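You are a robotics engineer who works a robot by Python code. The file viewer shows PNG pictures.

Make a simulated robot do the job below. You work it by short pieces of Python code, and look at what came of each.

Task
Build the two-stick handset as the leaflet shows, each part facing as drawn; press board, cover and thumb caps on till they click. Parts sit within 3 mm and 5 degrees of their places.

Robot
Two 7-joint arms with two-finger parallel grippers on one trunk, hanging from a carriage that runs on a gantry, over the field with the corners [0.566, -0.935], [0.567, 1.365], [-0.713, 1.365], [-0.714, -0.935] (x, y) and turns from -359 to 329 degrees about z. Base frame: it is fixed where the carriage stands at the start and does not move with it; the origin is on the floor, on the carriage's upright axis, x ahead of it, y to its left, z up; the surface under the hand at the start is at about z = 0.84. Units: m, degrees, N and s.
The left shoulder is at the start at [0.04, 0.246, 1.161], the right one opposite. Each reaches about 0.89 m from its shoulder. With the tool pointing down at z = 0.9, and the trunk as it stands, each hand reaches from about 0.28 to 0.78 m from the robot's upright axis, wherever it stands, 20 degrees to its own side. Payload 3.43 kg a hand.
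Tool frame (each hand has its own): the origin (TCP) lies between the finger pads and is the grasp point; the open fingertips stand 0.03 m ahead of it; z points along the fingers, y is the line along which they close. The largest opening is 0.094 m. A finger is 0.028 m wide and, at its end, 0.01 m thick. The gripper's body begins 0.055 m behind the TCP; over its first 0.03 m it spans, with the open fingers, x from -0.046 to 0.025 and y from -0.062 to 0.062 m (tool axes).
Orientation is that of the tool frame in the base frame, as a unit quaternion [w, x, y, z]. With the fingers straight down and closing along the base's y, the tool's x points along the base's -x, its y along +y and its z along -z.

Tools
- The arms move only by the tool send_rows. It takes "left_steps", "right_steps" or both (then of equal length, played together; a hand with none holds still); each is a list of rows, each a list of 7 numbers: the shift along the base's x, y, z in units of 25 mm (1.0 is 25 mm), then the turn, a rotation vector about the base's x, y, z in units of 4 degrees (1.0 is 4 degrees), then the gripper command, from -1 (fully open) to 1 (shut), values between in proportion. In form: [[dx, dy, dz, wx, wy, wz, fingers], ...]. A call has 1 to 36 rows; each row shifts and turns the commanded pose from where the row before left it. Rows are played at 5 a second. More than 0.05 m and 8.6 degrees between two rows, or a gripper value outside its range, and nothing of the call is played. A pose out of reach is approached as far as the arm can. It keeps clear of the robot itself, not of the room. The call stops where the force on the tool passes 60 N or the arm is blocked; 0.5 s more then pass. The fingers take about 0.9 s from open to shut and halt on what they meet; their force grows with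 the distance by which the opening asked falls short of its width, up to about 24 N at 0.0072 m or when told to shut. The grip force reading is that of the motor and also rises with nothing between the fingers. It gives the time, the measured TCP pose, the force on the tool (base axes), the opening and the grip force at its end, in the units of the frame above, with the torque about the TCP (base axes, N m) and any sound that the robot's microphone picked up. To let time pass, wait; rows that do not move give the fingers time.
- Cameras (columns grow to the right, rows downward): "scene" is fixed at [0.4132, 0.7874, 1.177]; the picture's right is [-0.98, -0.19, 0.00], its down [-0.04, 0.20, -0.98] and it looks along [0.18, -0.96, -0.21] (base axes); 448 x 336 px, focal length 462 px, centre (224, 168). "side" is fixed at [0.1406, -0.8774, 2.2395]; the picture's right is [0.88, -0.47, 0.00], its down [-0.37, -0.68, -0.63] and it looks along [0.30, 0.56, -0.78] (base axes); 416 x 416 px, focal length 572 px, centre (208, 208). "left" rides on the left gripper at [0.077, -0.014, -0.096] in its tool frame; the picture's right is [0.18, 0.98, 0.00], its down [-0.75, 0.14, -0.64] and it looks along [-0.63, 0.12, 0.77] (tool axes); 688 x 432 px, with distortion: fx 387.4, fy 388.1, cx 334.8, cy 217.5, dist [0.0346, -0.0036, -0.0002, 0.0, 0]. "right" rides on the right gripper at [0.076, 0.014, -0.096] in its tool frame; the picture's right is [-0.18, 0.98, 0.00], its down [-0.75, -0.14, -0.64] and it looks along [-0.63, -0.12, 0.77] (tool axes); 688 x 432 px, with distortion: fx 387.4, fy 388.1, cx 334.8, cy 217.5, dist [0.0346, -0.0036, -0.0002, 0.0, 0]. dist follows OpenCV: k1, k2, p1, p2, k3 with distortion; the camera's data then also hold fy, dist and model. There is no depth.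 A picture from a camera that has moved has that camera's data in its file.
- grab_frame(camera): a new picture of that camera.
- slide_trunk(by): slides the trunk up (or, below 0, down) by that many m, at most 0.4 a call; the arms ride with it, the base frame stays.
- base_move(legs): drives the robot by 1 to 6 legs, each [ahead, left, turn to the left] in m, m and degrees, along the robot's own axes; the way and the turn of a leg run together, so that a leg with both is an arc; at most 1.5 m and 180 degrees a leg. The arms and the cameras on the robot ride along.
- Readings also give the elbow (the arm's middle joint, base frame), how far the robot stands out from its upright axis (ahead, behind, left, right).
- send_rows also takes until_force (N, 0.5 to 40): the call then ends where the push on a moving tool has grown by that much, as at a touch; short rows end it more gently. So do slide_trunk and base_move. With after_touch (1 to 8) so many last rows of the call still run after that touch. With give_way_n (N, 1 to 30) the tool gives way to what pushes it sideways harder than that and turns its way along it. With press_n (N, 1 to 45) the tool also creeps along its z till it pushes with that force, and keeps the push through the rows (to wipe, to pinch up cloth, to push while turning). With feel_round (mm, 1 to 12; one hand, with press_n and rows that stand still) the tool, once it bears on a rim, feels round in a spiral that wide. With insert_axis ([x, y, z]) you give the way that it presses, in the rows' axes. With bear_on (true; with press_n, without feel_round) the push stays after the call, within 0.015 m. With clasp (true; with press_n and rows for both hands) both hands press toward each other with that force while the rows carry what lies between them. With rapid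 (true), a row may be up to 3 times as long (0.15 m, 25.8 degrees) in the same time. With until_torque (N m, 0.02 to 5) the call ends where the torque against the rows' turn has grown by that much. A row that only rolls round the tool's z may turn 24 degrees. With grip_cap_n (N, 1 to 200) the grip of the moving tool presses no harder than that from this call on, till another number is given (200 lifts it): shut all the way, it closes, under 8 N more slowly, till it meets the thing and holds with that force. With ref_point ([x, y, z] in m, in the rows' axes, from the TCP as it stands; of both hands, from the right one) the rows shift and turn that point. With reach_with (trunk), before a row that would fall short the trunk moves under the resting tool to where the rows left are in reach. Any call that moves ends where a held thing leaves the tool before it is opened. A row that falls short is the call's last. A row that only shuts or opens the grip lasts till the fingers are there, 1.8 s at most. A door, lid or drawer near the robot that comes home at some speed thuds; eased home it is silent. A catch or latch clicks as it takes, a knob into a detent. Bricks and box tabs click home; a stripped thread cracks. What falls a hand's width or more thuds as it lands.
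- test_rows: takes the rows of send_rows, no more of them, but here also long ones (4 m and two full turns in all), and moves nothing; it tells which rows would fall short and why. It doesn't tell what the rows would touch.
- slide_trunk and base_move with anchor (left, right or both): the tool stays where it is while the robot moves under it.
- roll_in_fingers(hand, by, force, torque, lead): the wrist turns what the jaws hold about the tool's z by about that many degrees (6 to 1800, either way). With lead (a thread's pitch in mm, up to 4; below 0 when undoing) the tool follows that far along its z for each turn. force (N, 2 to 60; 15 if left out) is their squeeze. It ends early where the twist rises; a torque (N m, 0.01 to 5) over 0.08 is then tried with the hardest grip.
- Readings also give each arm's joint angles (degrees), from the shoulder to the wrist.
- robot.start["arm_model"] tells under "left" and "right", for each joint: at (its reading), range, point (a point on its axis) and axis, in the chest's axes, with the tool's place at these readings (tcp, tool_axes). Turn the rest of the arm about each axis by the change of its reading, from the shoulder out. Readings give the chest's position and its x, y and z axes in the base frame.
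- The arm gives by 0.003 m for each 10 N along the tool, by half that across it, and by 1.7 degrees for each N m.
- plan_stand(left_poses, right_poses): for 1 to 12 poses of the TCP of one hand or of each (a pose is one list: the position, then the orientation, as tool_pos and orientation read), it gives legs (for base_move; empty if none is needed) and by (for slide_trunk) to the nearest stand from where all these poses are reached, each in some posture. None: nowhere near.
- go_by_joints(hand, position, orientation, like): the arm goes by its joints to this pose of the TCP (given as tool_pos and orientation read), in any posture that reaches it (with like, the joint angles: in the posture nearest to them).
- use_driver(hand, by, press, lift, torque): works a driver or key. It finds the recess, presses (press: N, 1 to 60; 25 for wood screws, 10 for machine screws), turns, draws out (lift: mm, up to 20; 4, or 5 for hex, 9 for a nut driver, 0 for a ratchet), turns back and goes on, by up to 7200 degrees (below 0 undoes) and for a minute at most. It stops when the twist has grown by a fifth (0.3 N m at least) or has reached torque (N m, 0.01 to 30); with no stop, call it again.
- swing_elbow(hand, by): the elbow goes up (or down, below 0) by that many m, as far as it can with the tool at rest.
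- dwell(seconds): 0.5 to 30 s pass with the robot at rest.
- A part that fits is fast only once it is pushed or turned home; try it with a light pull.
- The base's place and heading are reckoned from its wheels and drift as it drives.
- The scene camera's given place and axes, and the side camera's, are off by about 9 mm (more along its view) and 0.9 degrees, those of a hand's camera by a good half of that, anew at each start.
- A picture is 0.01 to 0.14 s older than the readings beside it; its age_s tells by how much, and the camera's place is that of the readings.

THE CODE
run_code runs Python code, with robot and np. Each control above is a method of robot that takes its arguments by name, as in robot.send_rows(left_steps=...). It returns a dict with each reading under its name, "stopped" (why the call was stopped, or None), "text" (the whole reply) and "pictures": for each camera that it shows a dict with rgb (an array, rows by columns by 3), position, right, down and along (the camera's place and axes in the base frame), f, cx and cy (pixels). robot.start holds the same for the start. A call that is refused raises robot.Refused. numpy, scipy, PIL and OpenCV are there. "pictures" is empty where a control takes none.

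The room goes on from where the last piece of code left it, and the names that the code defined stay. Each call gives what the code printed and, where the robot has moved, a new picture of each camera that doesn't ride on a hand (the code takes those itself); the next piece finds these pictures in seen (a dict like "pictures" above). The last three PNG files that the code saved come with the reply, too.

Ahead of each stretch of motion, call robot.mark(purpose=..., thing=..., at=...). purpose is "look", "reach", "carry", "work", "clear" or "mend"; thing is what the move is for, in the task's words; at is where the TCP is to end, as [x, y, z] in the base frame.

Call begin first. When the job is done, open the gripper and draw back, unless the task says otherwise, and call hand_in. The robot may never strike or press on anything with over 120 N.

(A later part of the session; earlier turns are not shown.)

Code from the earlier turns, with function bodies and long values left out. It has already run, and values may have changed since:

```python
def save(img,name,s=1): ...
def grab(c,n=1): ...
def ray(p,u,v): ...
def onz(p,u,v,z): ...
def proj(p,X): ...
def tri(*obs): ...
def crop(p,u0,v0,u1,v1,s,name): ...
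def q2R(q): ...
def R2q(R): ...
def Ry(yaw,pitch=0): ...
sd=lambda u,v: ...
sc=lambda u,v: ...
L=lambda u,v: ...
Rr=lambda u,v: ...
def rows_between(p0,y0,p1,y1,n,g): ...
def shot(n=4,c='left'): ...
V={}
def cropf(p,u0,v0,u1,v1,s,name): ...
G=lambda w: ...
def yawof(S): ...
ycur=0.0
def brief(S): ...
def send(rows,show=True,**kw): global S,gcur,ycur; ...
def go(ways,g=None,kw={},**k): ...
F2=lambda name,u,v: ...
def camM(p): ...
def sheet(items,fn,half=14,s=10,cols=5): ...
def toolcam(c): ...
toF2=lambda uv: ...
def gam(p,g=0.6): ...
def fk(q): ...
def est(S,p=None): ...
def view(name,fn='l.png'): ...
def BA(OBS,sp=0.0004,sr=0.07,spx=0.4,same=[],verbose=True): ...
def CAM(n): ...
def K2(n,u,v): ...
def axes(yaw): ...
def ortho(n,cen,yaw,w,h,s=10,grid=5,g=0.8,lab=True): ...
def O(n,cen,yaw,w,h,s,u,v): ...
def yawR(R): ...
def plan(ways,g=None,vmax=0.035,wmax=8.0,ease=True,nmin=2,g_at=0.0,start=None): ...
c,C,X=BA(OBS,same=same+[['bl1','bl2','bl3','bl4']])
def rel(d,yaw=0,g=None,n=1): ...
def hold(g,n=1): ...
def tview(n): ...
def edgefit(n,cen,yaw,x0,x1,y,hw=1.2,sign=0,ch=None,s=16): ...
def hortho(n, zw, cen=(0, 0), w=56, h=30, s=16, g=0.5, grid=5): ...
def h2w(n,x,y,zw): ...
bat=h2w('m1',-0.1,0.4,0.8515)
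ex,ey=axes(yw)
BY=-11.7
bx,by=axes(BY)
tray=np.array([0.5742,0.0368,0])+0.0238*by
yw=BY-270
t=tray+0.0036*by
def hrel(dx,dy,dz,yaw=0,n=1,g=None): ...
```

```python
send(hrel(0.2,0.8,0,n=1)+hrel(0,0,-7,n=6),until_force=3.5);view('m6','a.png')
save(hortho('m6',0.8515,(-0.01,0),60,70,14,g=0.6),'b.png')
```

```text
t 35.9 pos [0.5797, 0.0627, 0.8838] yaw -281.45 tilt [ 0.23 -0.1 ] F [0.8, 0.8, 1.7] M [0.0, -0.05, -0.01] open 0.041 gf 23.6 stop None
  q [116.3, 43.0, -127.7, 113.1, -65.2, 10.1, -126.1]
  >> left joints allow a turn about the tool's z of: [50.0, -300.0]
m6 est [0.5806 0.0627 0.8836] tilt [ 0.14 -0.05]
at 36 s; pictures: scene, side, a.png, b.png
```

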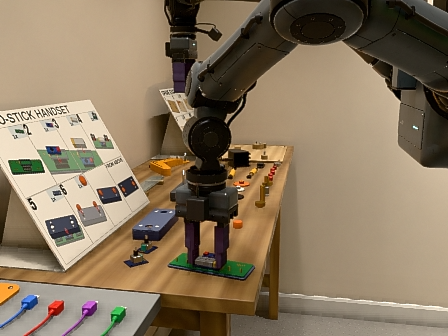

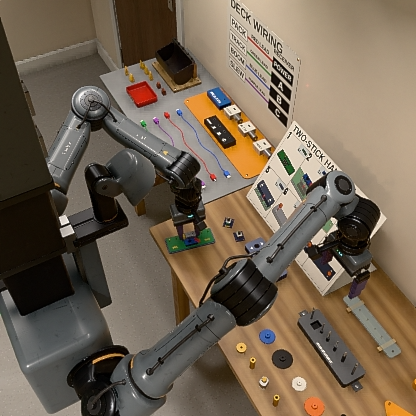

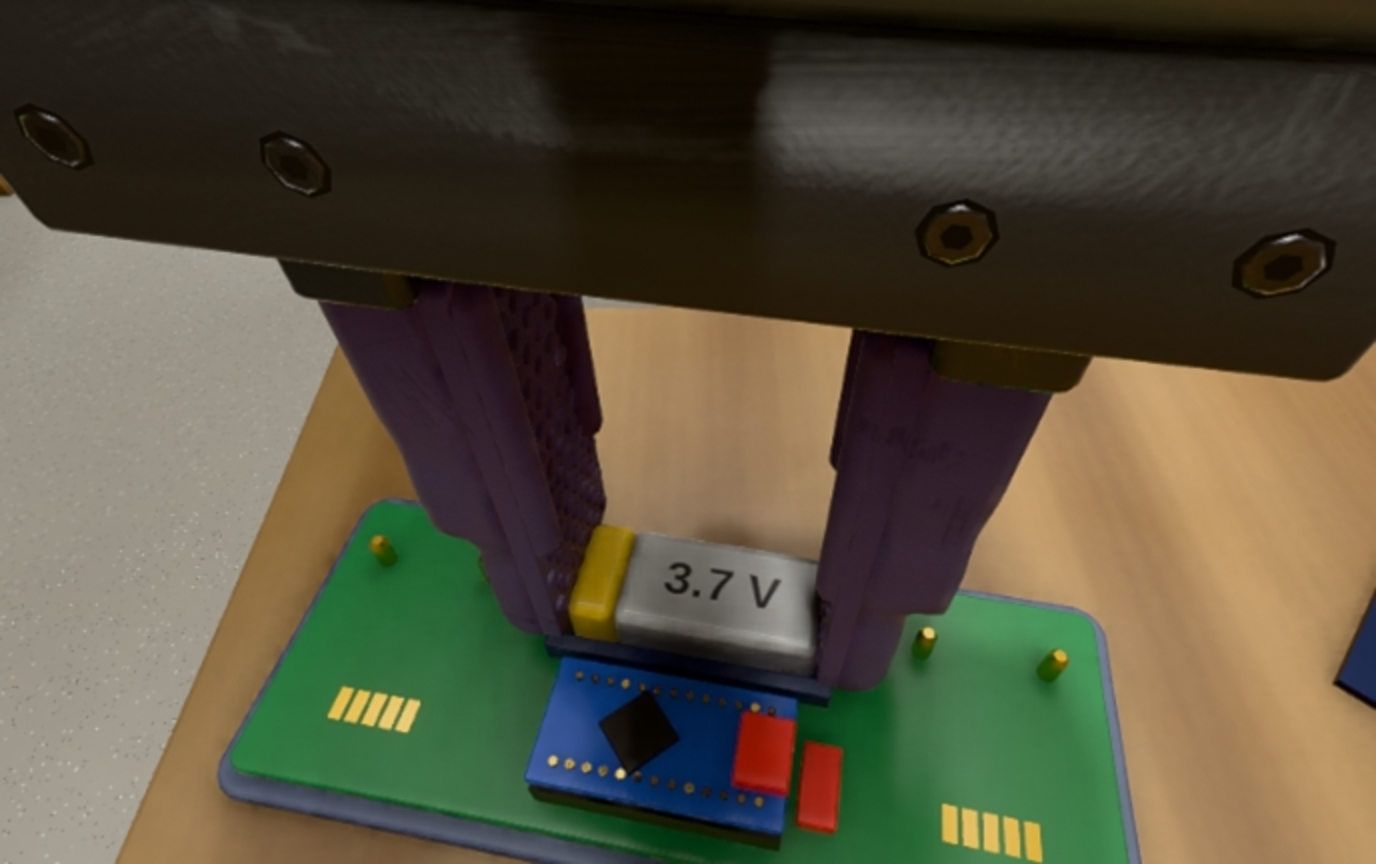

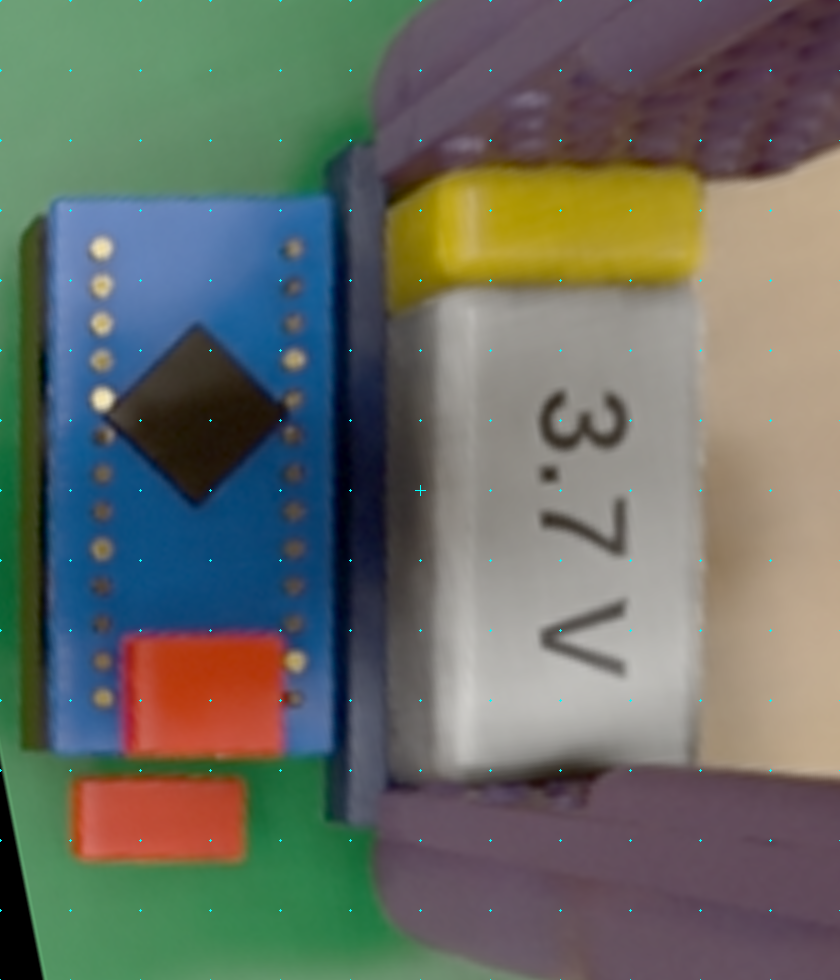

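```python
print('j1 tip',tri(K2('l2',718,744),K2('l3',585,685),K2('l4',419,611),K2('l5',322,364)))
print('j2 tip',tri(K2('l2',728,604),K2('l3',470,585),K2('l4',196,563),K2('l5',40,306)))
print('j1 body corner',tri(K2('l3',568,725),K2('l4',416,684),K2('l5',318,462),K2('l6',306,450)))
j1=np.mean([X[k] for k in ('j1a','j1b','j1c','j1d')],0);j2=np.mean([X[k] for k in ('j2a','j2b','j2c','j2d')],0)
d=X['j1a']+X['j1b']-X['j1c']-X['j1d'];a1=np.degrees(np.arctan2(d[1],d[0]))
d=X['j2c']+X['j2d']-X['j2a']-X['j2b'];a2=np.degrees(np.arctan2(d[1],d[0]));print(j1,a1,j2,a2)
rows=[]
for z in (0.8413,0.8545):
    rows.append(np.hstack([ortho(n,(*j1[:2],z),a1,48,40,7,g=0.6) for n in ('l2','l3','l4','l6')]))
    rows.append(np.hstack([ortho(n,(*j2[:2],z),a2,48,40,7,g=0.6) for n in ('l2','l3','l4','l6')]))
save(np.vstack(rows),'a.png')
```

```text
j1 tip (array([0.7138, 0.0517, 0.8686]), [0.0011, 0.0008, 0.0002, 0.0002])
j2 tip (array([ 0.7155, -0.0098,  0.8681]), [0.0004, 0.0003, 0.0001, 0.0006])
j1 body corner (array([0.7253, 0.0527, 0.8539]), [0.0004, 0.0004, 0.0001, 0.0001])
[0.7139 0.0521 0.8413] -133.7004862870346 [ 0.7159 -0.0092  0.8413] 75.20152434769098
at 36 s; pictures: a.png
```

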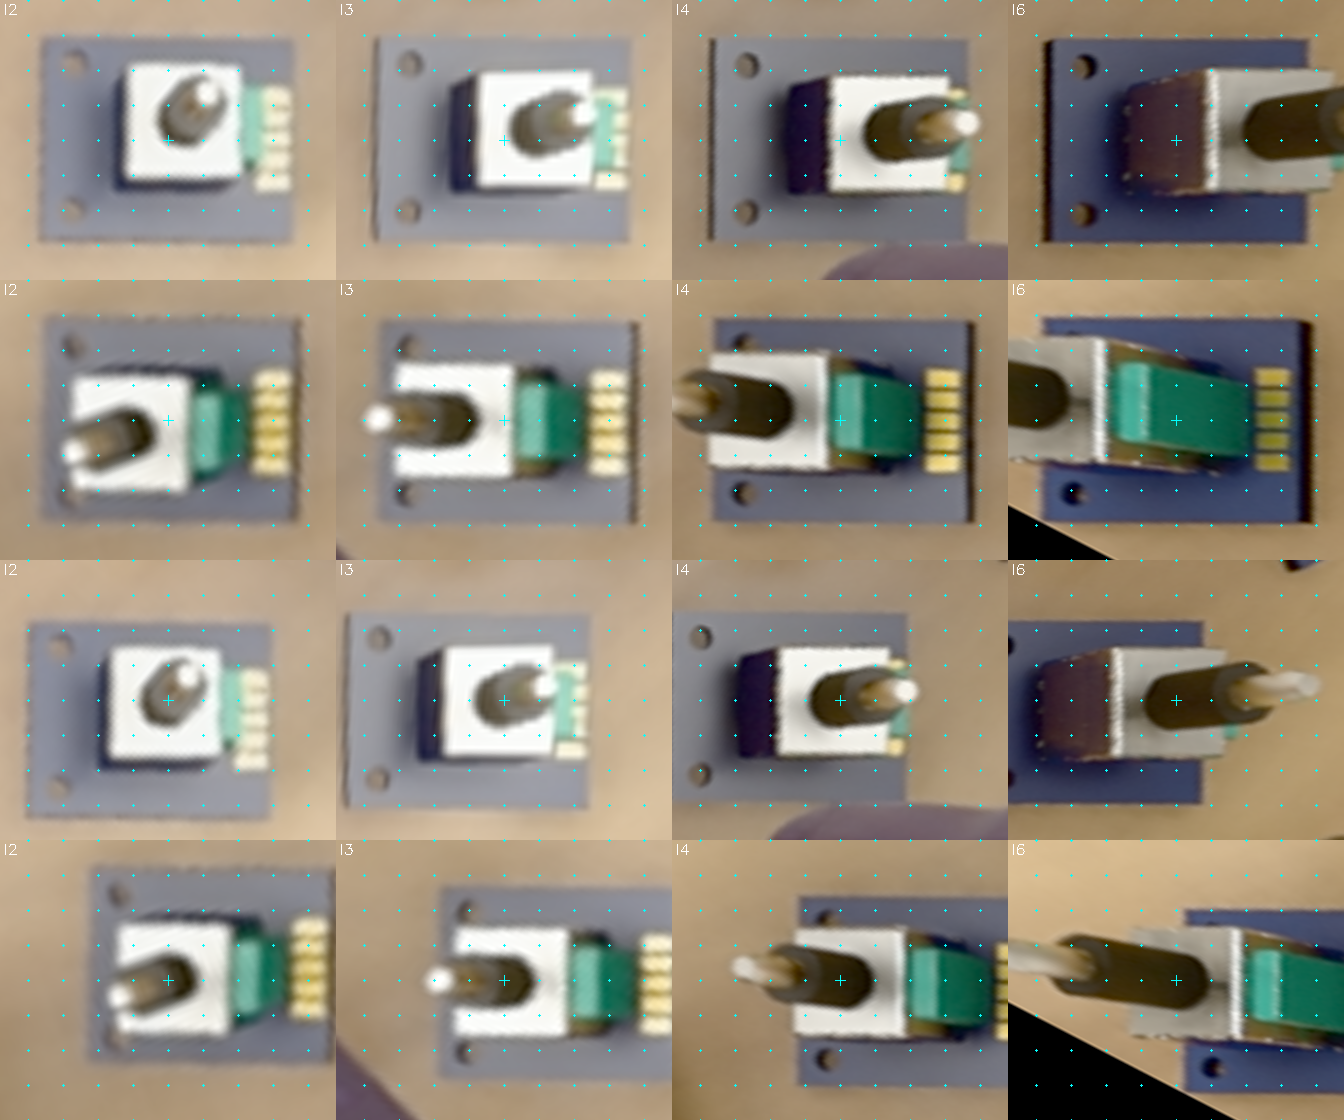

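```python
robot.mark(purpose='clear',thing='battery',at=[0.5806,0.0627,0.92])
send(hold(G(0.050),1),show=False)
yw=a2-360;ex,ey=axes(yw);t=j2+0.004*ex
send(rel((0,0,0.016),n=2),show=False)
robot.mark(purpose='reach',thing='stick',at=[t[0],t[1],0.8765])
go([((0.59,0.058,0.92),ycur),((t[0],t[1],0.92),yw),((t[0],t[1],0.905),yw)],g=G(0.034),g_at=0.2);view('n1','a.png');print(t)
save(hortho('n1',0.8413,(0,0),60,44,16,g=0.6),'b.png')
```

```text
t 39.7 pos [0.7189, -0.0047, 0.9043] yaw -284.70 tilt [-0.12  0.34] F [0.1, -1.1, 0.1] M [0.0, 0.03, 0.03] open 0.0342 gf 0.1 stop None
  q [110.9, 19.0, -127.2, 76.9, -65.1, 25.6, -138.2]
  >> left joints allow a turn about the tool's z of: [40.0, -320.0]
n1 est [ 0.719  -0.0051  0.9051] tilt [-0.08  0.38]
[ 0.717  -0.0053  0.8413]
at 40 s; pictures: scene, side, a.png, b.png
```

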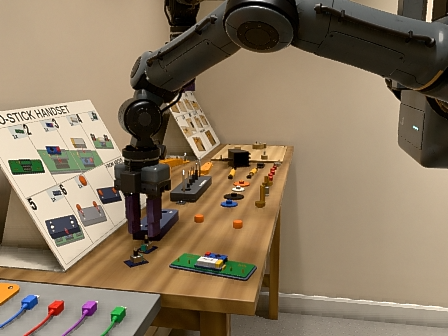

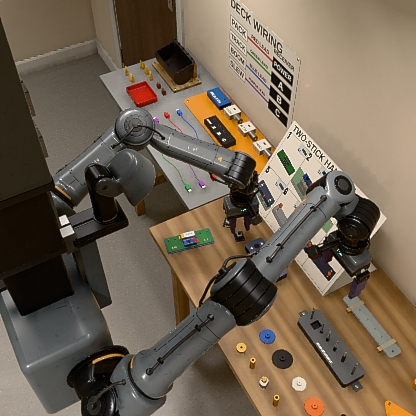

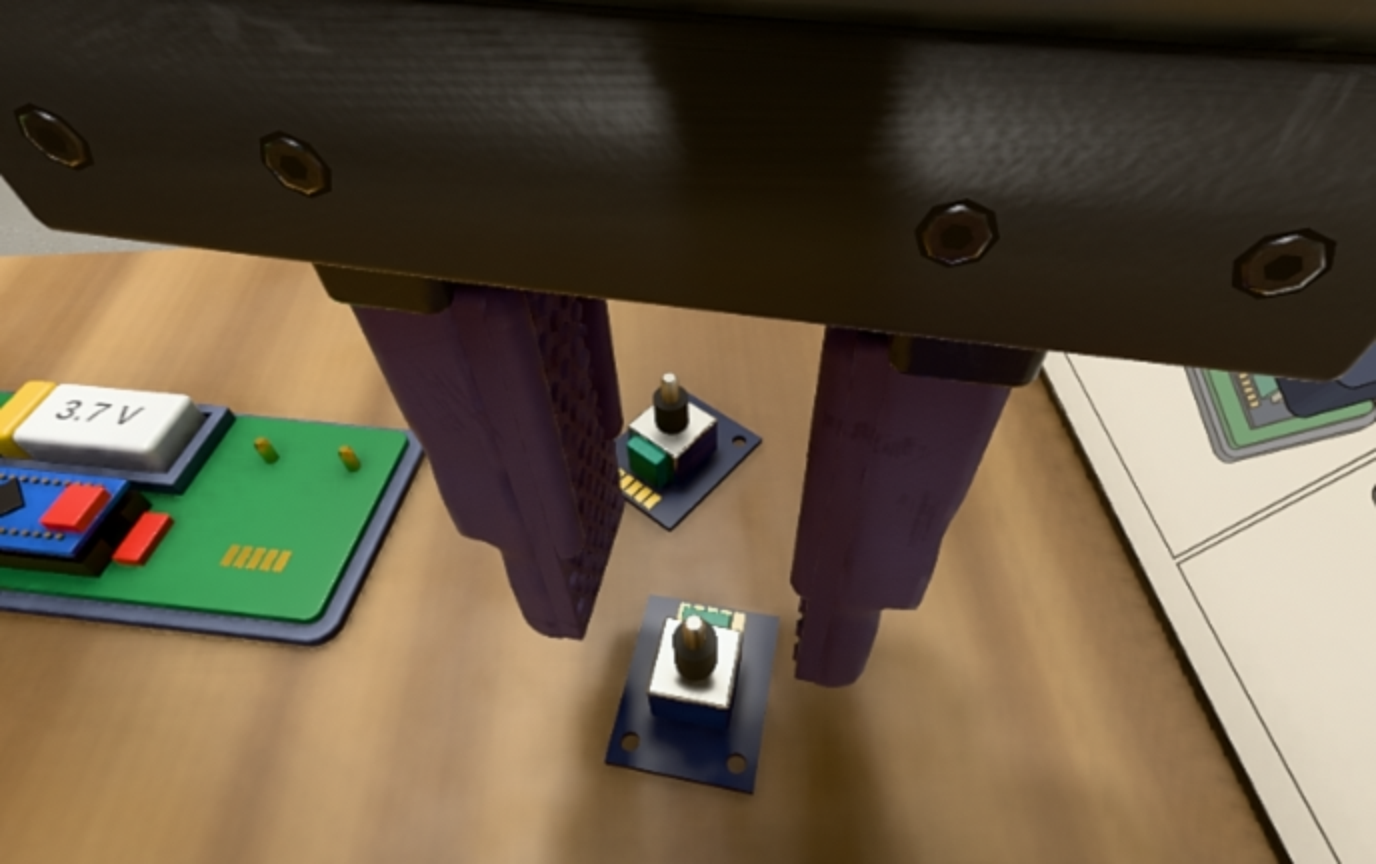

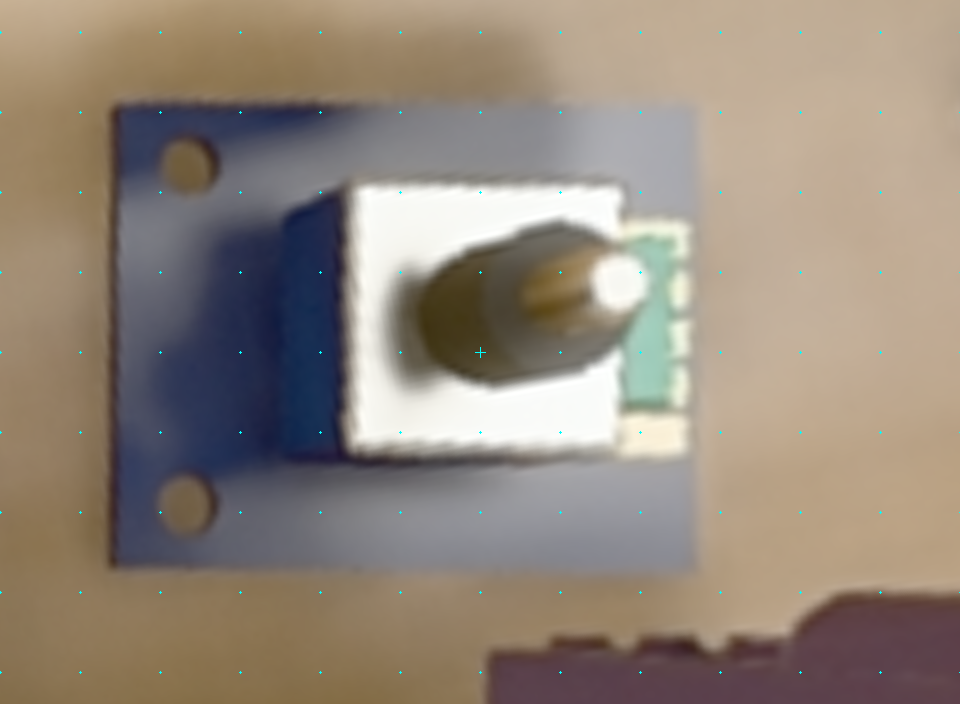

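```python
send(hrel(0,1.2,-18,n=2)+hrel(0,0,-10.3,n=2,g=G(0.028)),show=False);view('n2',None)
save(hortho('n2',0.8413,(0,0),60,44,16,g=0.6),'a.png')
send(hold(1.0,1));view('n3','l.png')
save(hortho('n3',0.8413,(0,0),60,44,16,g=0.6),'b.png')
```

```text
n2 est [ 0.7174 -0.0032  0.8773] tilt [0.04 0.34]
t 42.1 pos [0.7167, -0.0031, 0.8762] yaw -285.28 tilt [0.04 0.32] F [-0.3, 0.3, -0.3] M [-0.01, 0.02, 0.0] open 0.0151 gf 24.1 stop None
  q [108.2, 19.3, -127.7, 76.9, -63.0, 23.4, -138.1]
  >> left joints allow a turn about the tool's z of: [40.0, -320.0]
n3 est [ 0.7173 -0.0032  0.8773] tilt [0.04 0.34]
at 42 s; pictures: scene, side, a.png, l.png, b.png
```

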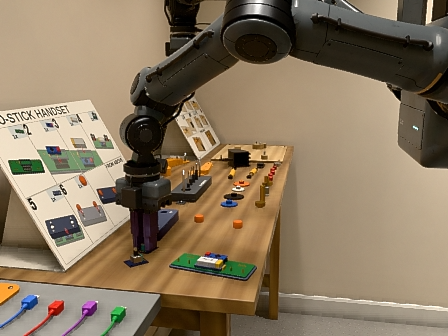

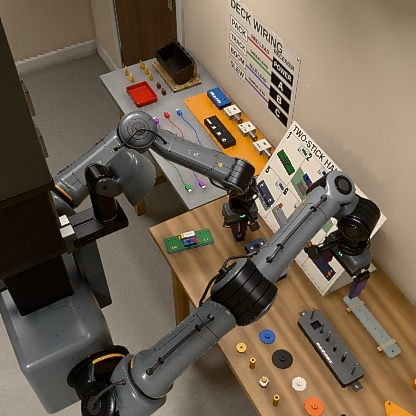

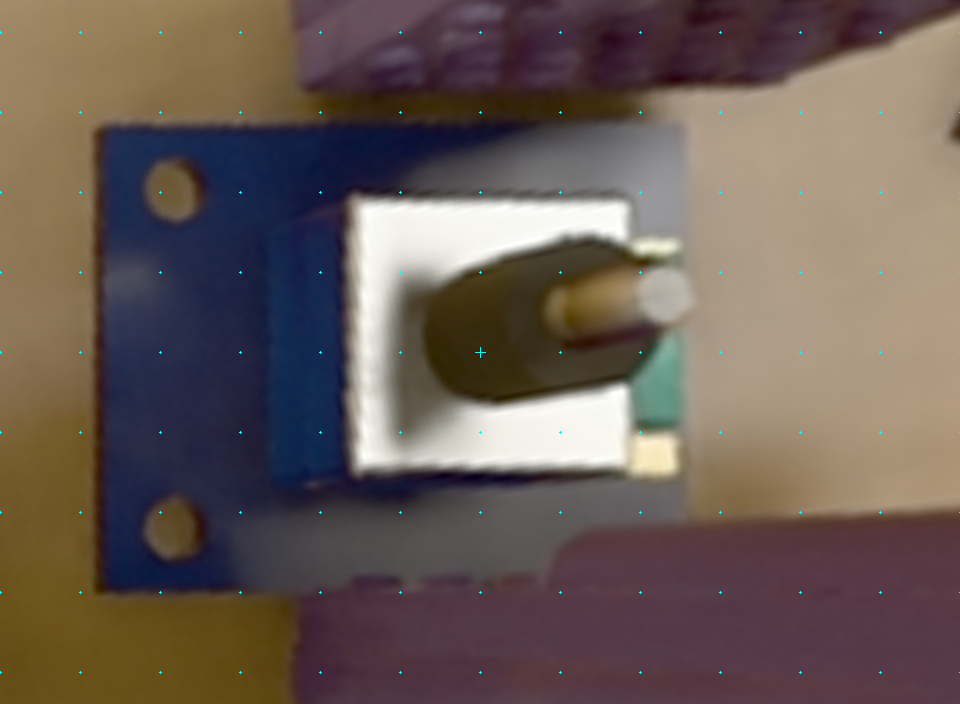

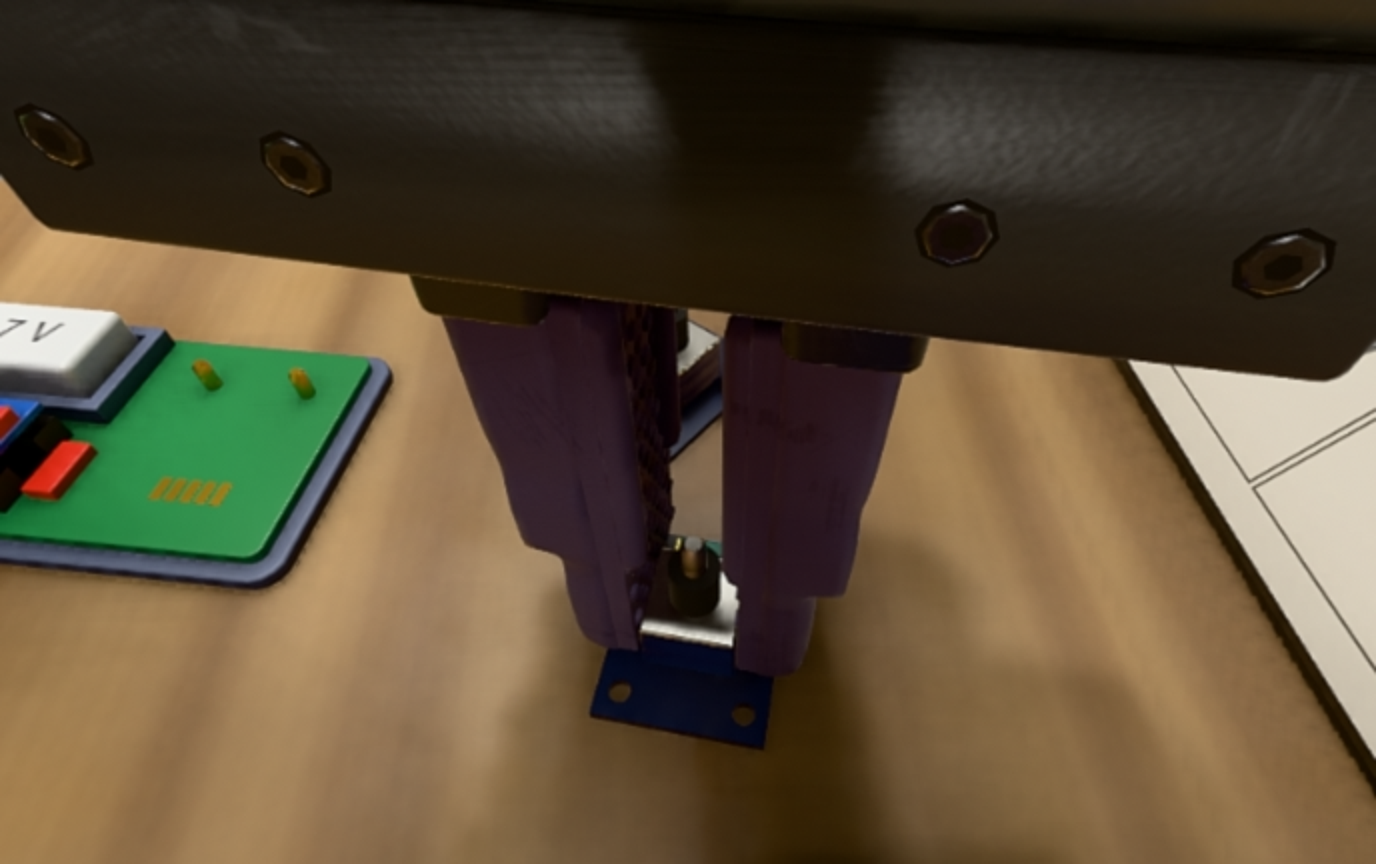

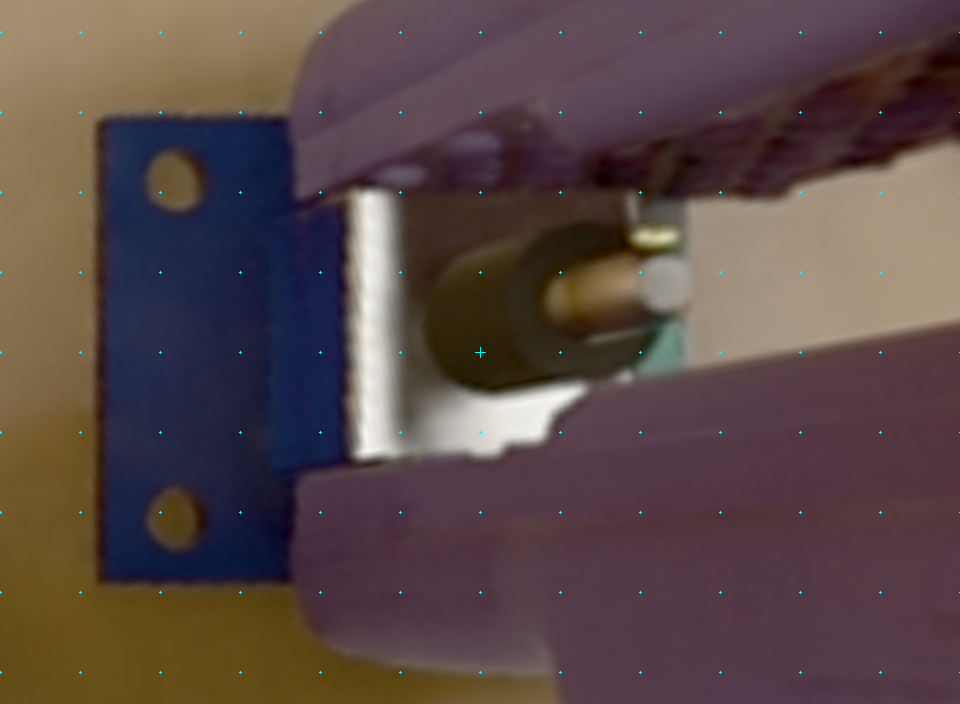

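```python
pg=[onz(*K2('m4',*uv),0.8545) for uv in [(430,622),(525,638),(902,704),(1013,724)]];print(pg)
print([onz(*K2('m6',*uv),0.8545) for uv in [(377,541),(928,632),(1060,656)]])
d=pg[3]-pg[0];BY=np.degrees(np.arctan2(d[1],d[0]));print(BY,np.linalg.norm(d),np.linalg.norm(pg[2]-pg[1]));bx,by=axes(BY)
yw=BY-90;t=(pg[0]+pg[1])/2-0.0189*by
robot.mark(purpose='carry',thing='stick',at=[t[0],t[1],0.885])
rows=plan([((0.717,-0.003,0.922),-280),((t[0],t[1],0.922),yw),((t[0],t[1],0.912),yw)])
print(len(rows),robot.test_rows(left_steps=rows)['text'])
send(rows);view('n4','a.png');print(t)
save(np.hstack([ortho(tview('n4'),(-0.019,0,-0.036),0,30,44,16,g=0.6),hortho('n4',0.8545,(-0.019,0),30,44,16,g=0.7)]),'b.png')
```

```text
[array([0.5203, 0.0748, 0.8545]), array([0.5413, 0.0706, 0.8545]), array([0.6184, 0.0553, 0.8545]), array([0.639 , 0.0512, 0.8545])]
[array([0.5209, 0.0721, 0.8545]), array([0.6182, 0.0527, 0.8545]), array([0.6387, 0.0484, 0.8545])]
-11.267665319325964 0.12110703901674433 0.07862773849151182
26 every row is in reach
t 47.7 pos [0.5275, 0.0548, 0.9087] yaw -101.03 tilt [0.18 0.15] F [-0.1, -0.4, -0.1] M [-0.02, 0.0, 0.01] open 0.0151 gf 23.9 stop None
  q [116.5, 48.9, -119.7, 124.9, -73.0, 8.7, 61.3]
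  >> left joints allow a turn about the tool's z of: [230.0, -110.0]
n4 est [0.5278 0.0543 0.9105] tilt [0.15 0.18]
[0.5271 0.0542 0.8545]
at 48 s; pictures: scene, side, a.png, b.png
```

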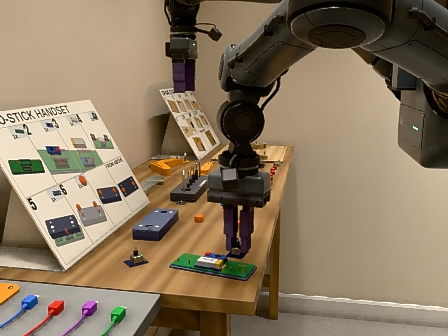

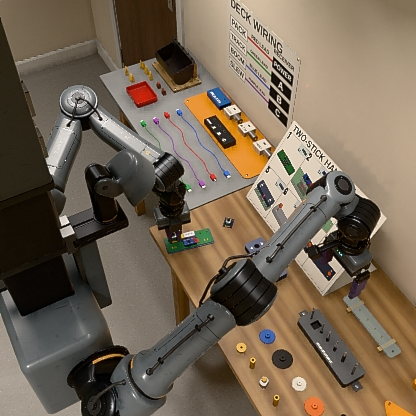

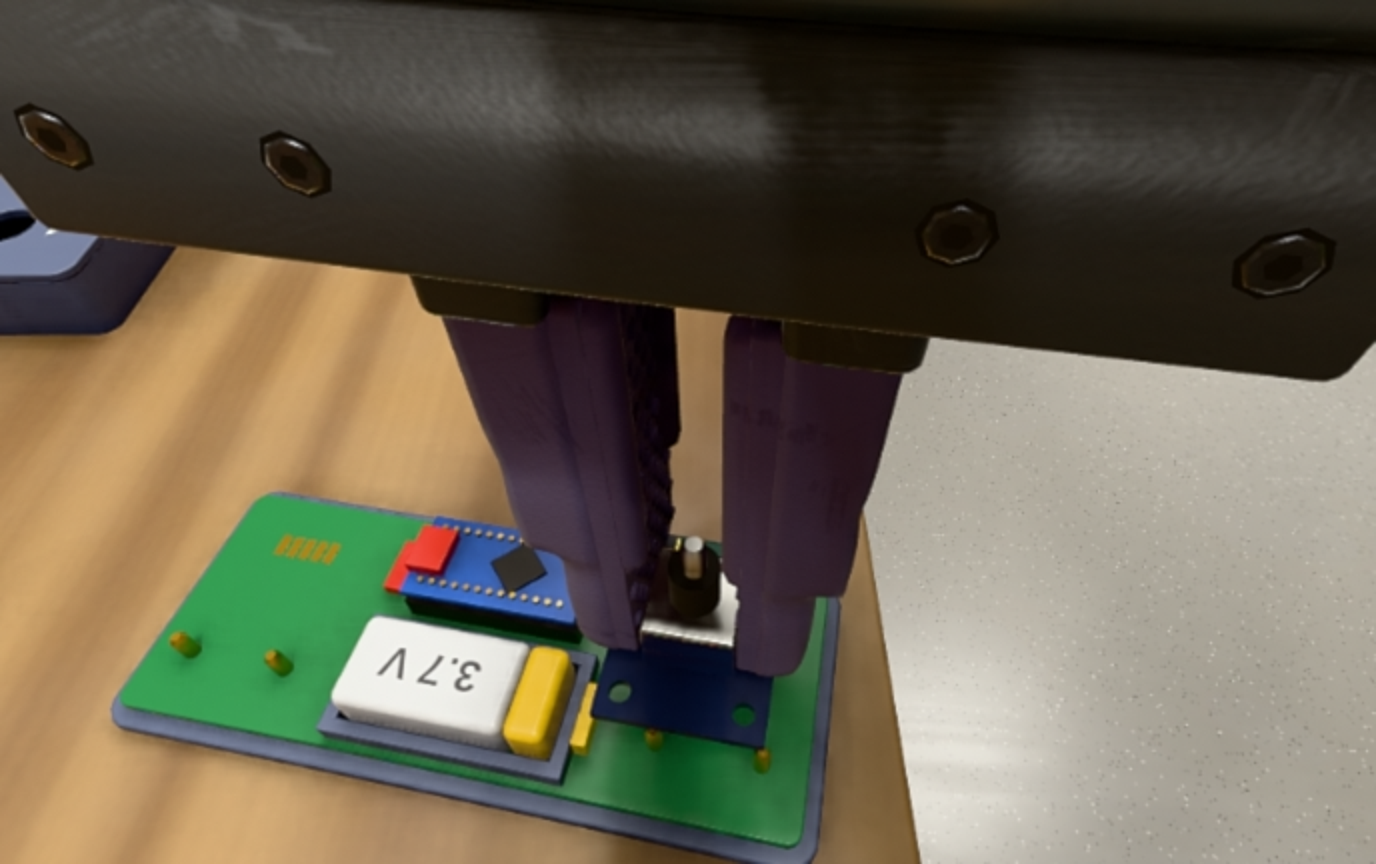

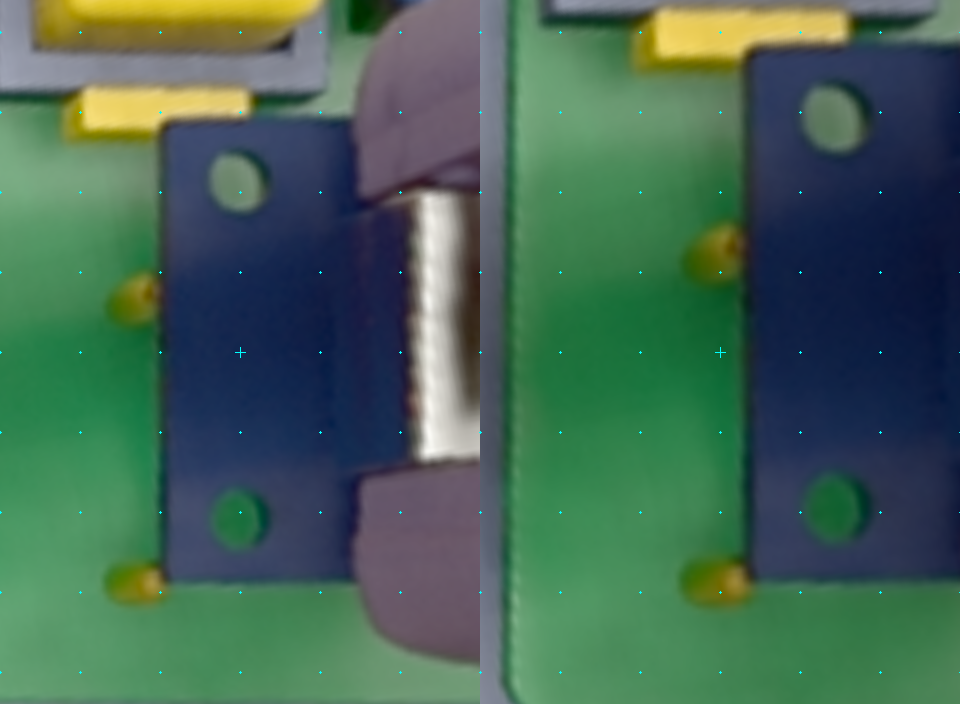

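```python
def hpt(n,u,v,zw):
    p=CAM(n);Pw=onz(*K2(n,u,v),zw);ex,ey=axes(yawR(q2R(V[n]['tq'])));R=q2R(V[n]['tq']).as_matrix()
    d=R.T@(Pw-V[n]['tp']);return np.array([-d[0],d[1]])*1e3
print([hpt('n4',*uv,0.8545) for uv in [(175,636),(270,654),(653,733),(763,753)]])
send(hrel(0.8,-3.9,-9,yaw=0.1,n=2)+hrel(0,0,-6.5,n=2));view('n5','a.png')
save(np.hstack([hortho(n,0.8515,(-0.019,0.01),36,70,14,g=0.6) for n in ('n4','n5')]),'b.png')
```

```text
[array([-16.6889, 107.2686]), array([-16.8821,  86.1027]), array([-18.2515,   6.4148]), array([-17.9741, -14.4226])]
t 48.9 pos [0.5233, 0.0558, 0.8963] yaw -101.03 tilt [0.02 0.16] F [-0.3, 0.4, 1.0] M [0.05, -0.03, -0.02] open 0.0151 gf 23.7 stop None
  q [114.8, 49.1, -120.2, 125.3, -72.1, 6.6, 61.4]
  >> left joints allow a turn about the tool's z of: [230.0, -110.0]
n5 est [0.5238 0.0547 0.897 ] tilt [0.11 0.17]
at 49 s; pictures: scene, side, a.png, b.png
```

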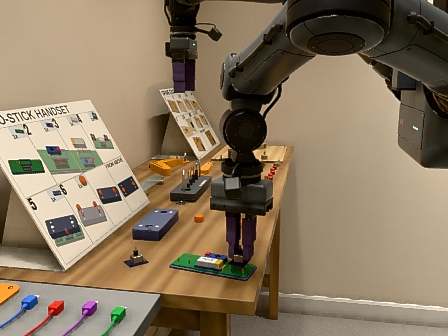

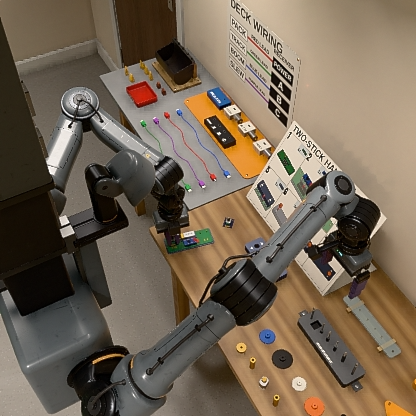

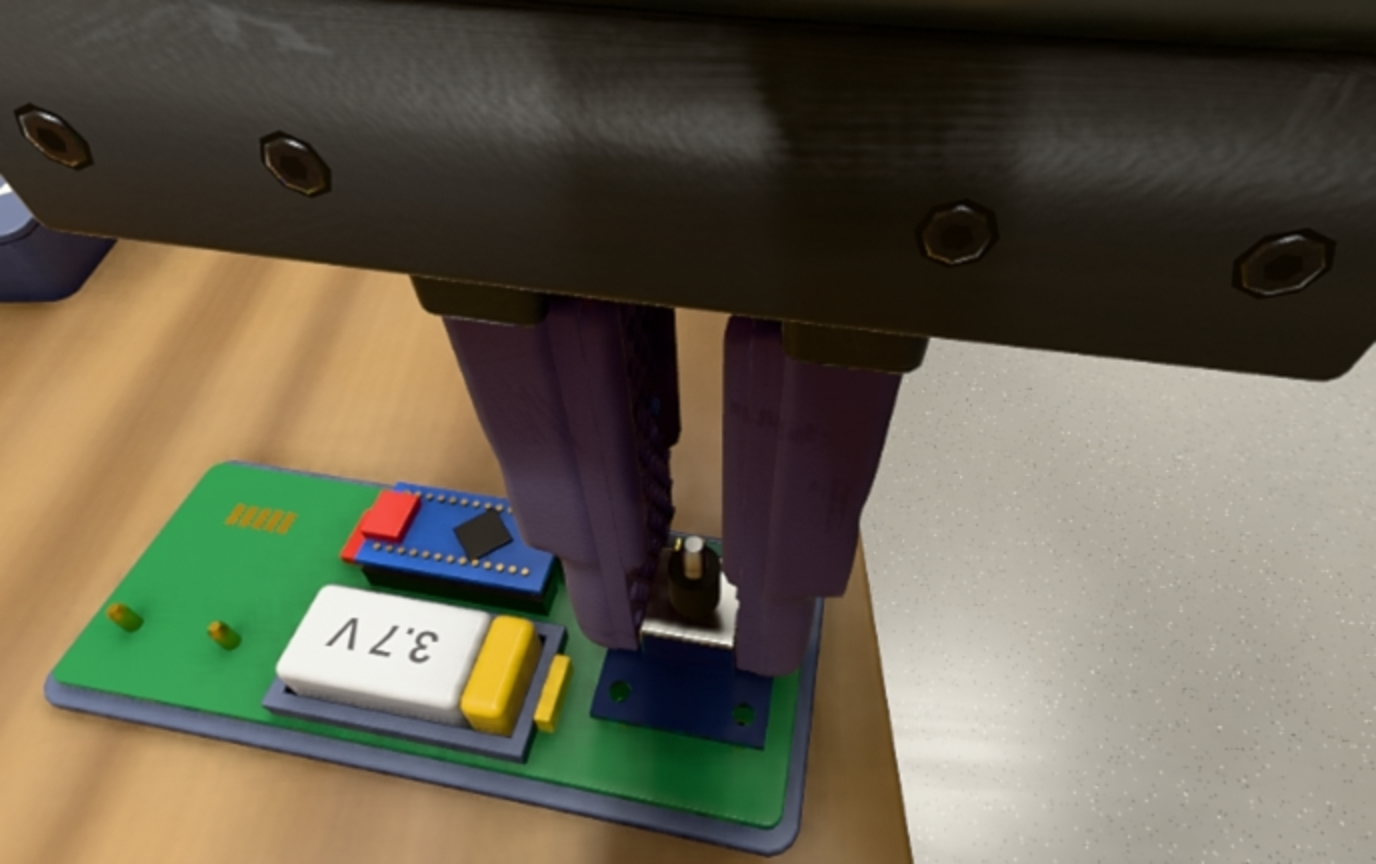

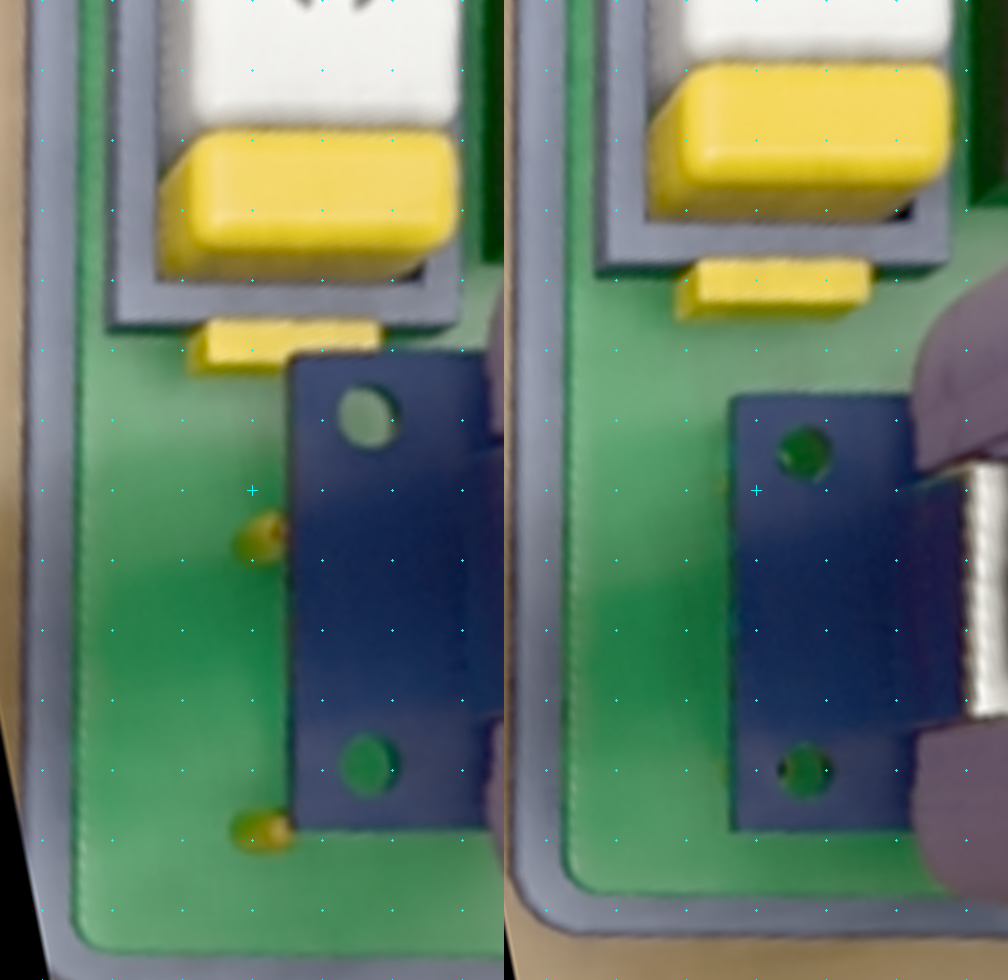

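```python
send(hrel(0,0.1,-6,yaw=-0.4,n=4),until_force=3);view('n6',None)
save(ortho(tview('n6'),(-0.019,0,-0.036),0,30,44,22,g=0.6),'b.png')
```

```text
t 50.0 pos [0.5229, 0.0546, 0.8908] yaw -101.03 tilt [0.18 0.15] F [-0.5, -0.3, 0.3] M [0.0, 0.02, -0.01] open 0.0151 gf 24.1 stop None
  q [114.0, 48.9, -120.4, 125.1, -71.6, 5.9, 61.4]
  >> left joints allow a turn about the tool's z of: [230.0, -110.0]
n6 est [0.5235 0.0536 0.8916] tilt [0.16 0.11]
at 50 s; pictures: scene, side, b.png
```

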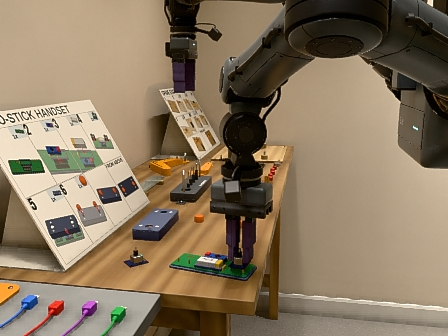

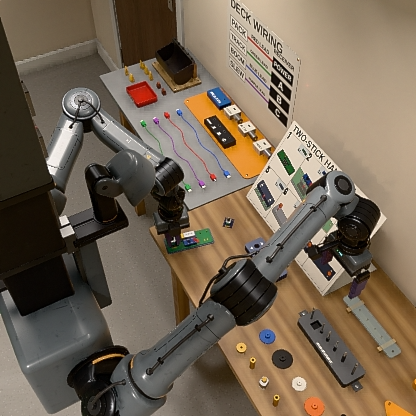

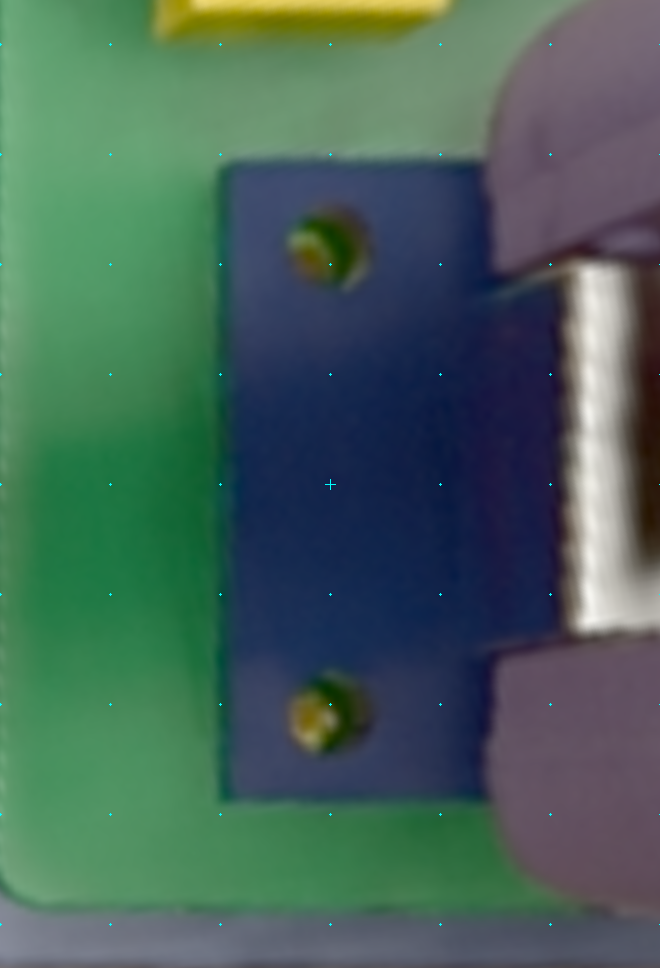

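```python
send(hrel(-0.5,0,-1.5,n=1)+hrel(0,0,-8,n=5),until_force=4);view('n7','a.png')
save(ortho(tview('n7'),(-0.019,0,-0.036),0,30,44,22,g=0.6),'b.png')
```

```text
t 51.7 pos [0.5229, 0.0546, 0.8839] yaw -101.03 tilt [0.18 0.15] F [-0.2, -0.4, 0.5] M [-0.02, 0.0, 0.0] open 0.0151 gf 24.2 stop stopped in row 6 (left hand): the force on the tool changed by as much as was asked; the commanded pose now lies on the row's line, as far along as the tool got
  q [113.0, 48.8, -120.7, 124.8, -71.1, 4.9, 61.1]
  >> left joints allow a turn about the tool's z of: [230.0, -110.0]
  >> stopped in row 6 (left hand): the force on the tool changed by as much as was asked; the commanded pose now lies on the row's line, as far along as the tool got
n7 est [0.5233 0.0538 0.8835] tilt [0.14 0.15]
at 52 s; pictures: scene, side, a.png, b.png
```

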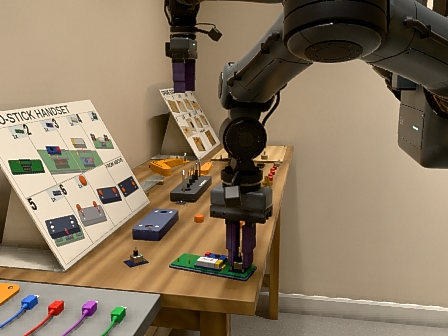

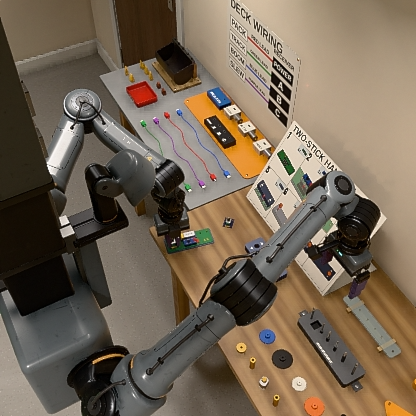

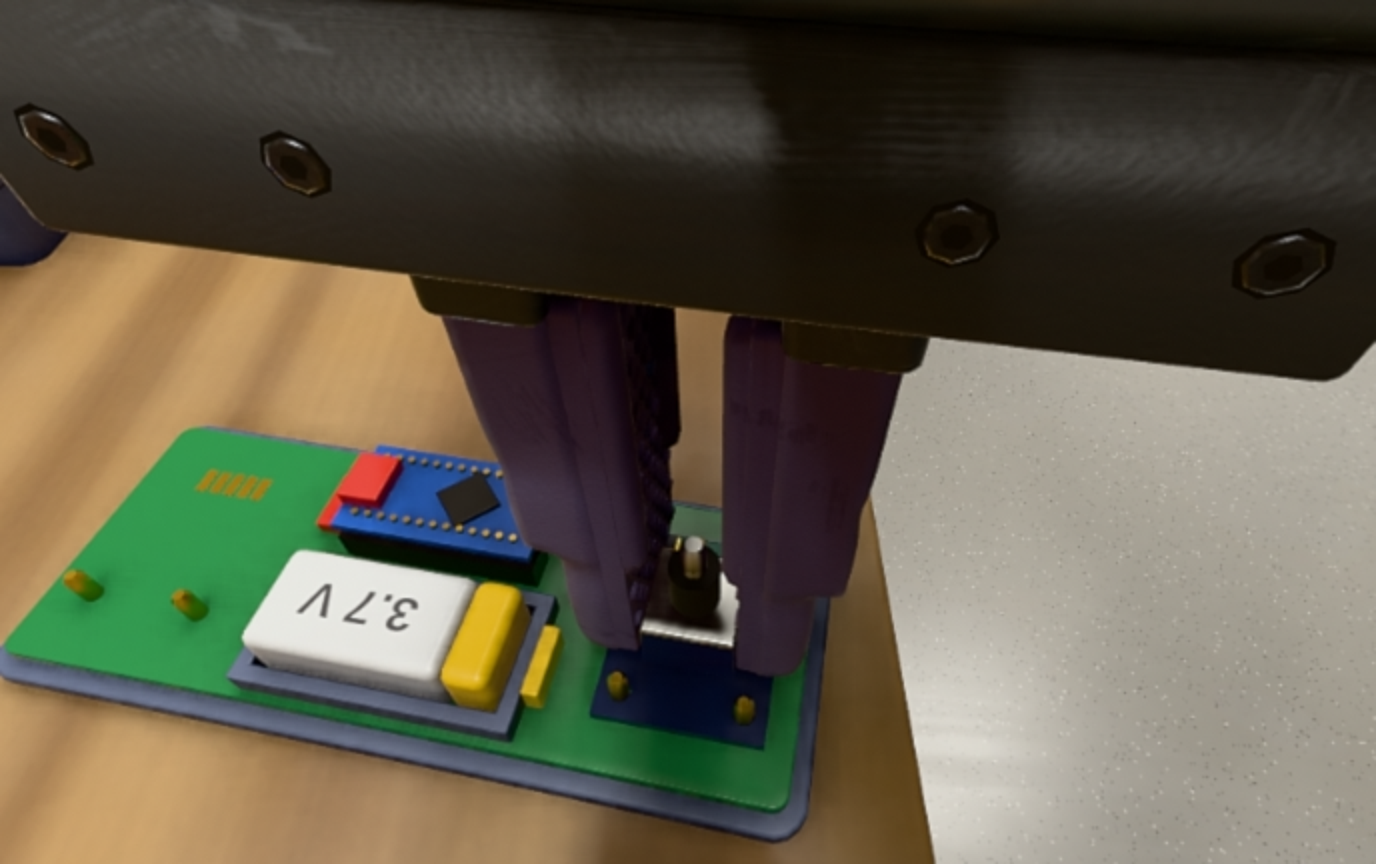

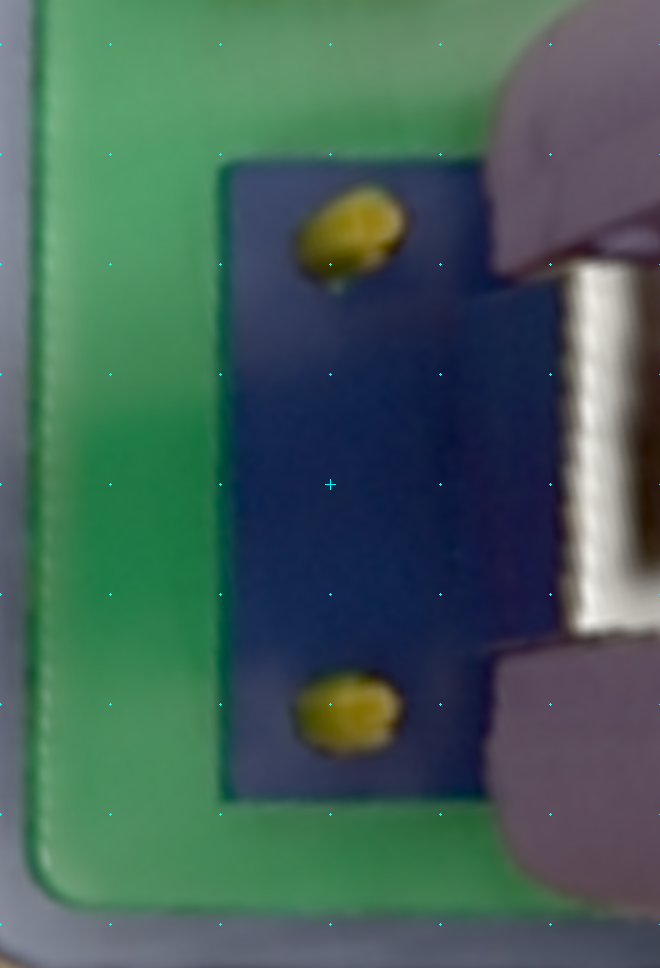

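```python
seat1=V['n7']['tp'].copy()
robot.mark(purpose='clear',thing='stick',at=[seat1[0],seat1[1],0.92])
send(hold(G(0.025),1),show=False)
yw=a1;ex,ey=axes(yw);t=j1+0.0045*ex
rows=plan([((seat1[0],seat1[1],0.93),ycur),((t[0],t[1],0.925),yw),((t[0],t[1],0.905),yw)],g=G(0.034),g_at=0.3)
robot.mark(purpose='reach',thing='stick',at=[t[0],t[1],0.877])
send(rows);view('o1','a.png');print(t)
save(hortho('o1',0.8413,(0,0),60,44,16,g=0.6),'b.png')
```

```text
t 55.0 pos [0.7097, 0.0479, 0.9045] yaw -133.69 tilt [0.11 0.05] F [0.8, 0.2, 0.3] M [-0.01, -0.03, 0.03] open 0.034 gf 0.0 stop None
  q [109.9, 27.6, -123.9, 79.8, -69.0, 21.4, 6.9]
  >> left joints allow a turn about the tool's z of: [190.0, -170.0]
o1 est [0.7099 0.0485 0.9045] tilt [0.13 0.04]
[0.7108 0.0489 0.8413]
at 55 s; pictures: scene, side, a.png, b.png
```

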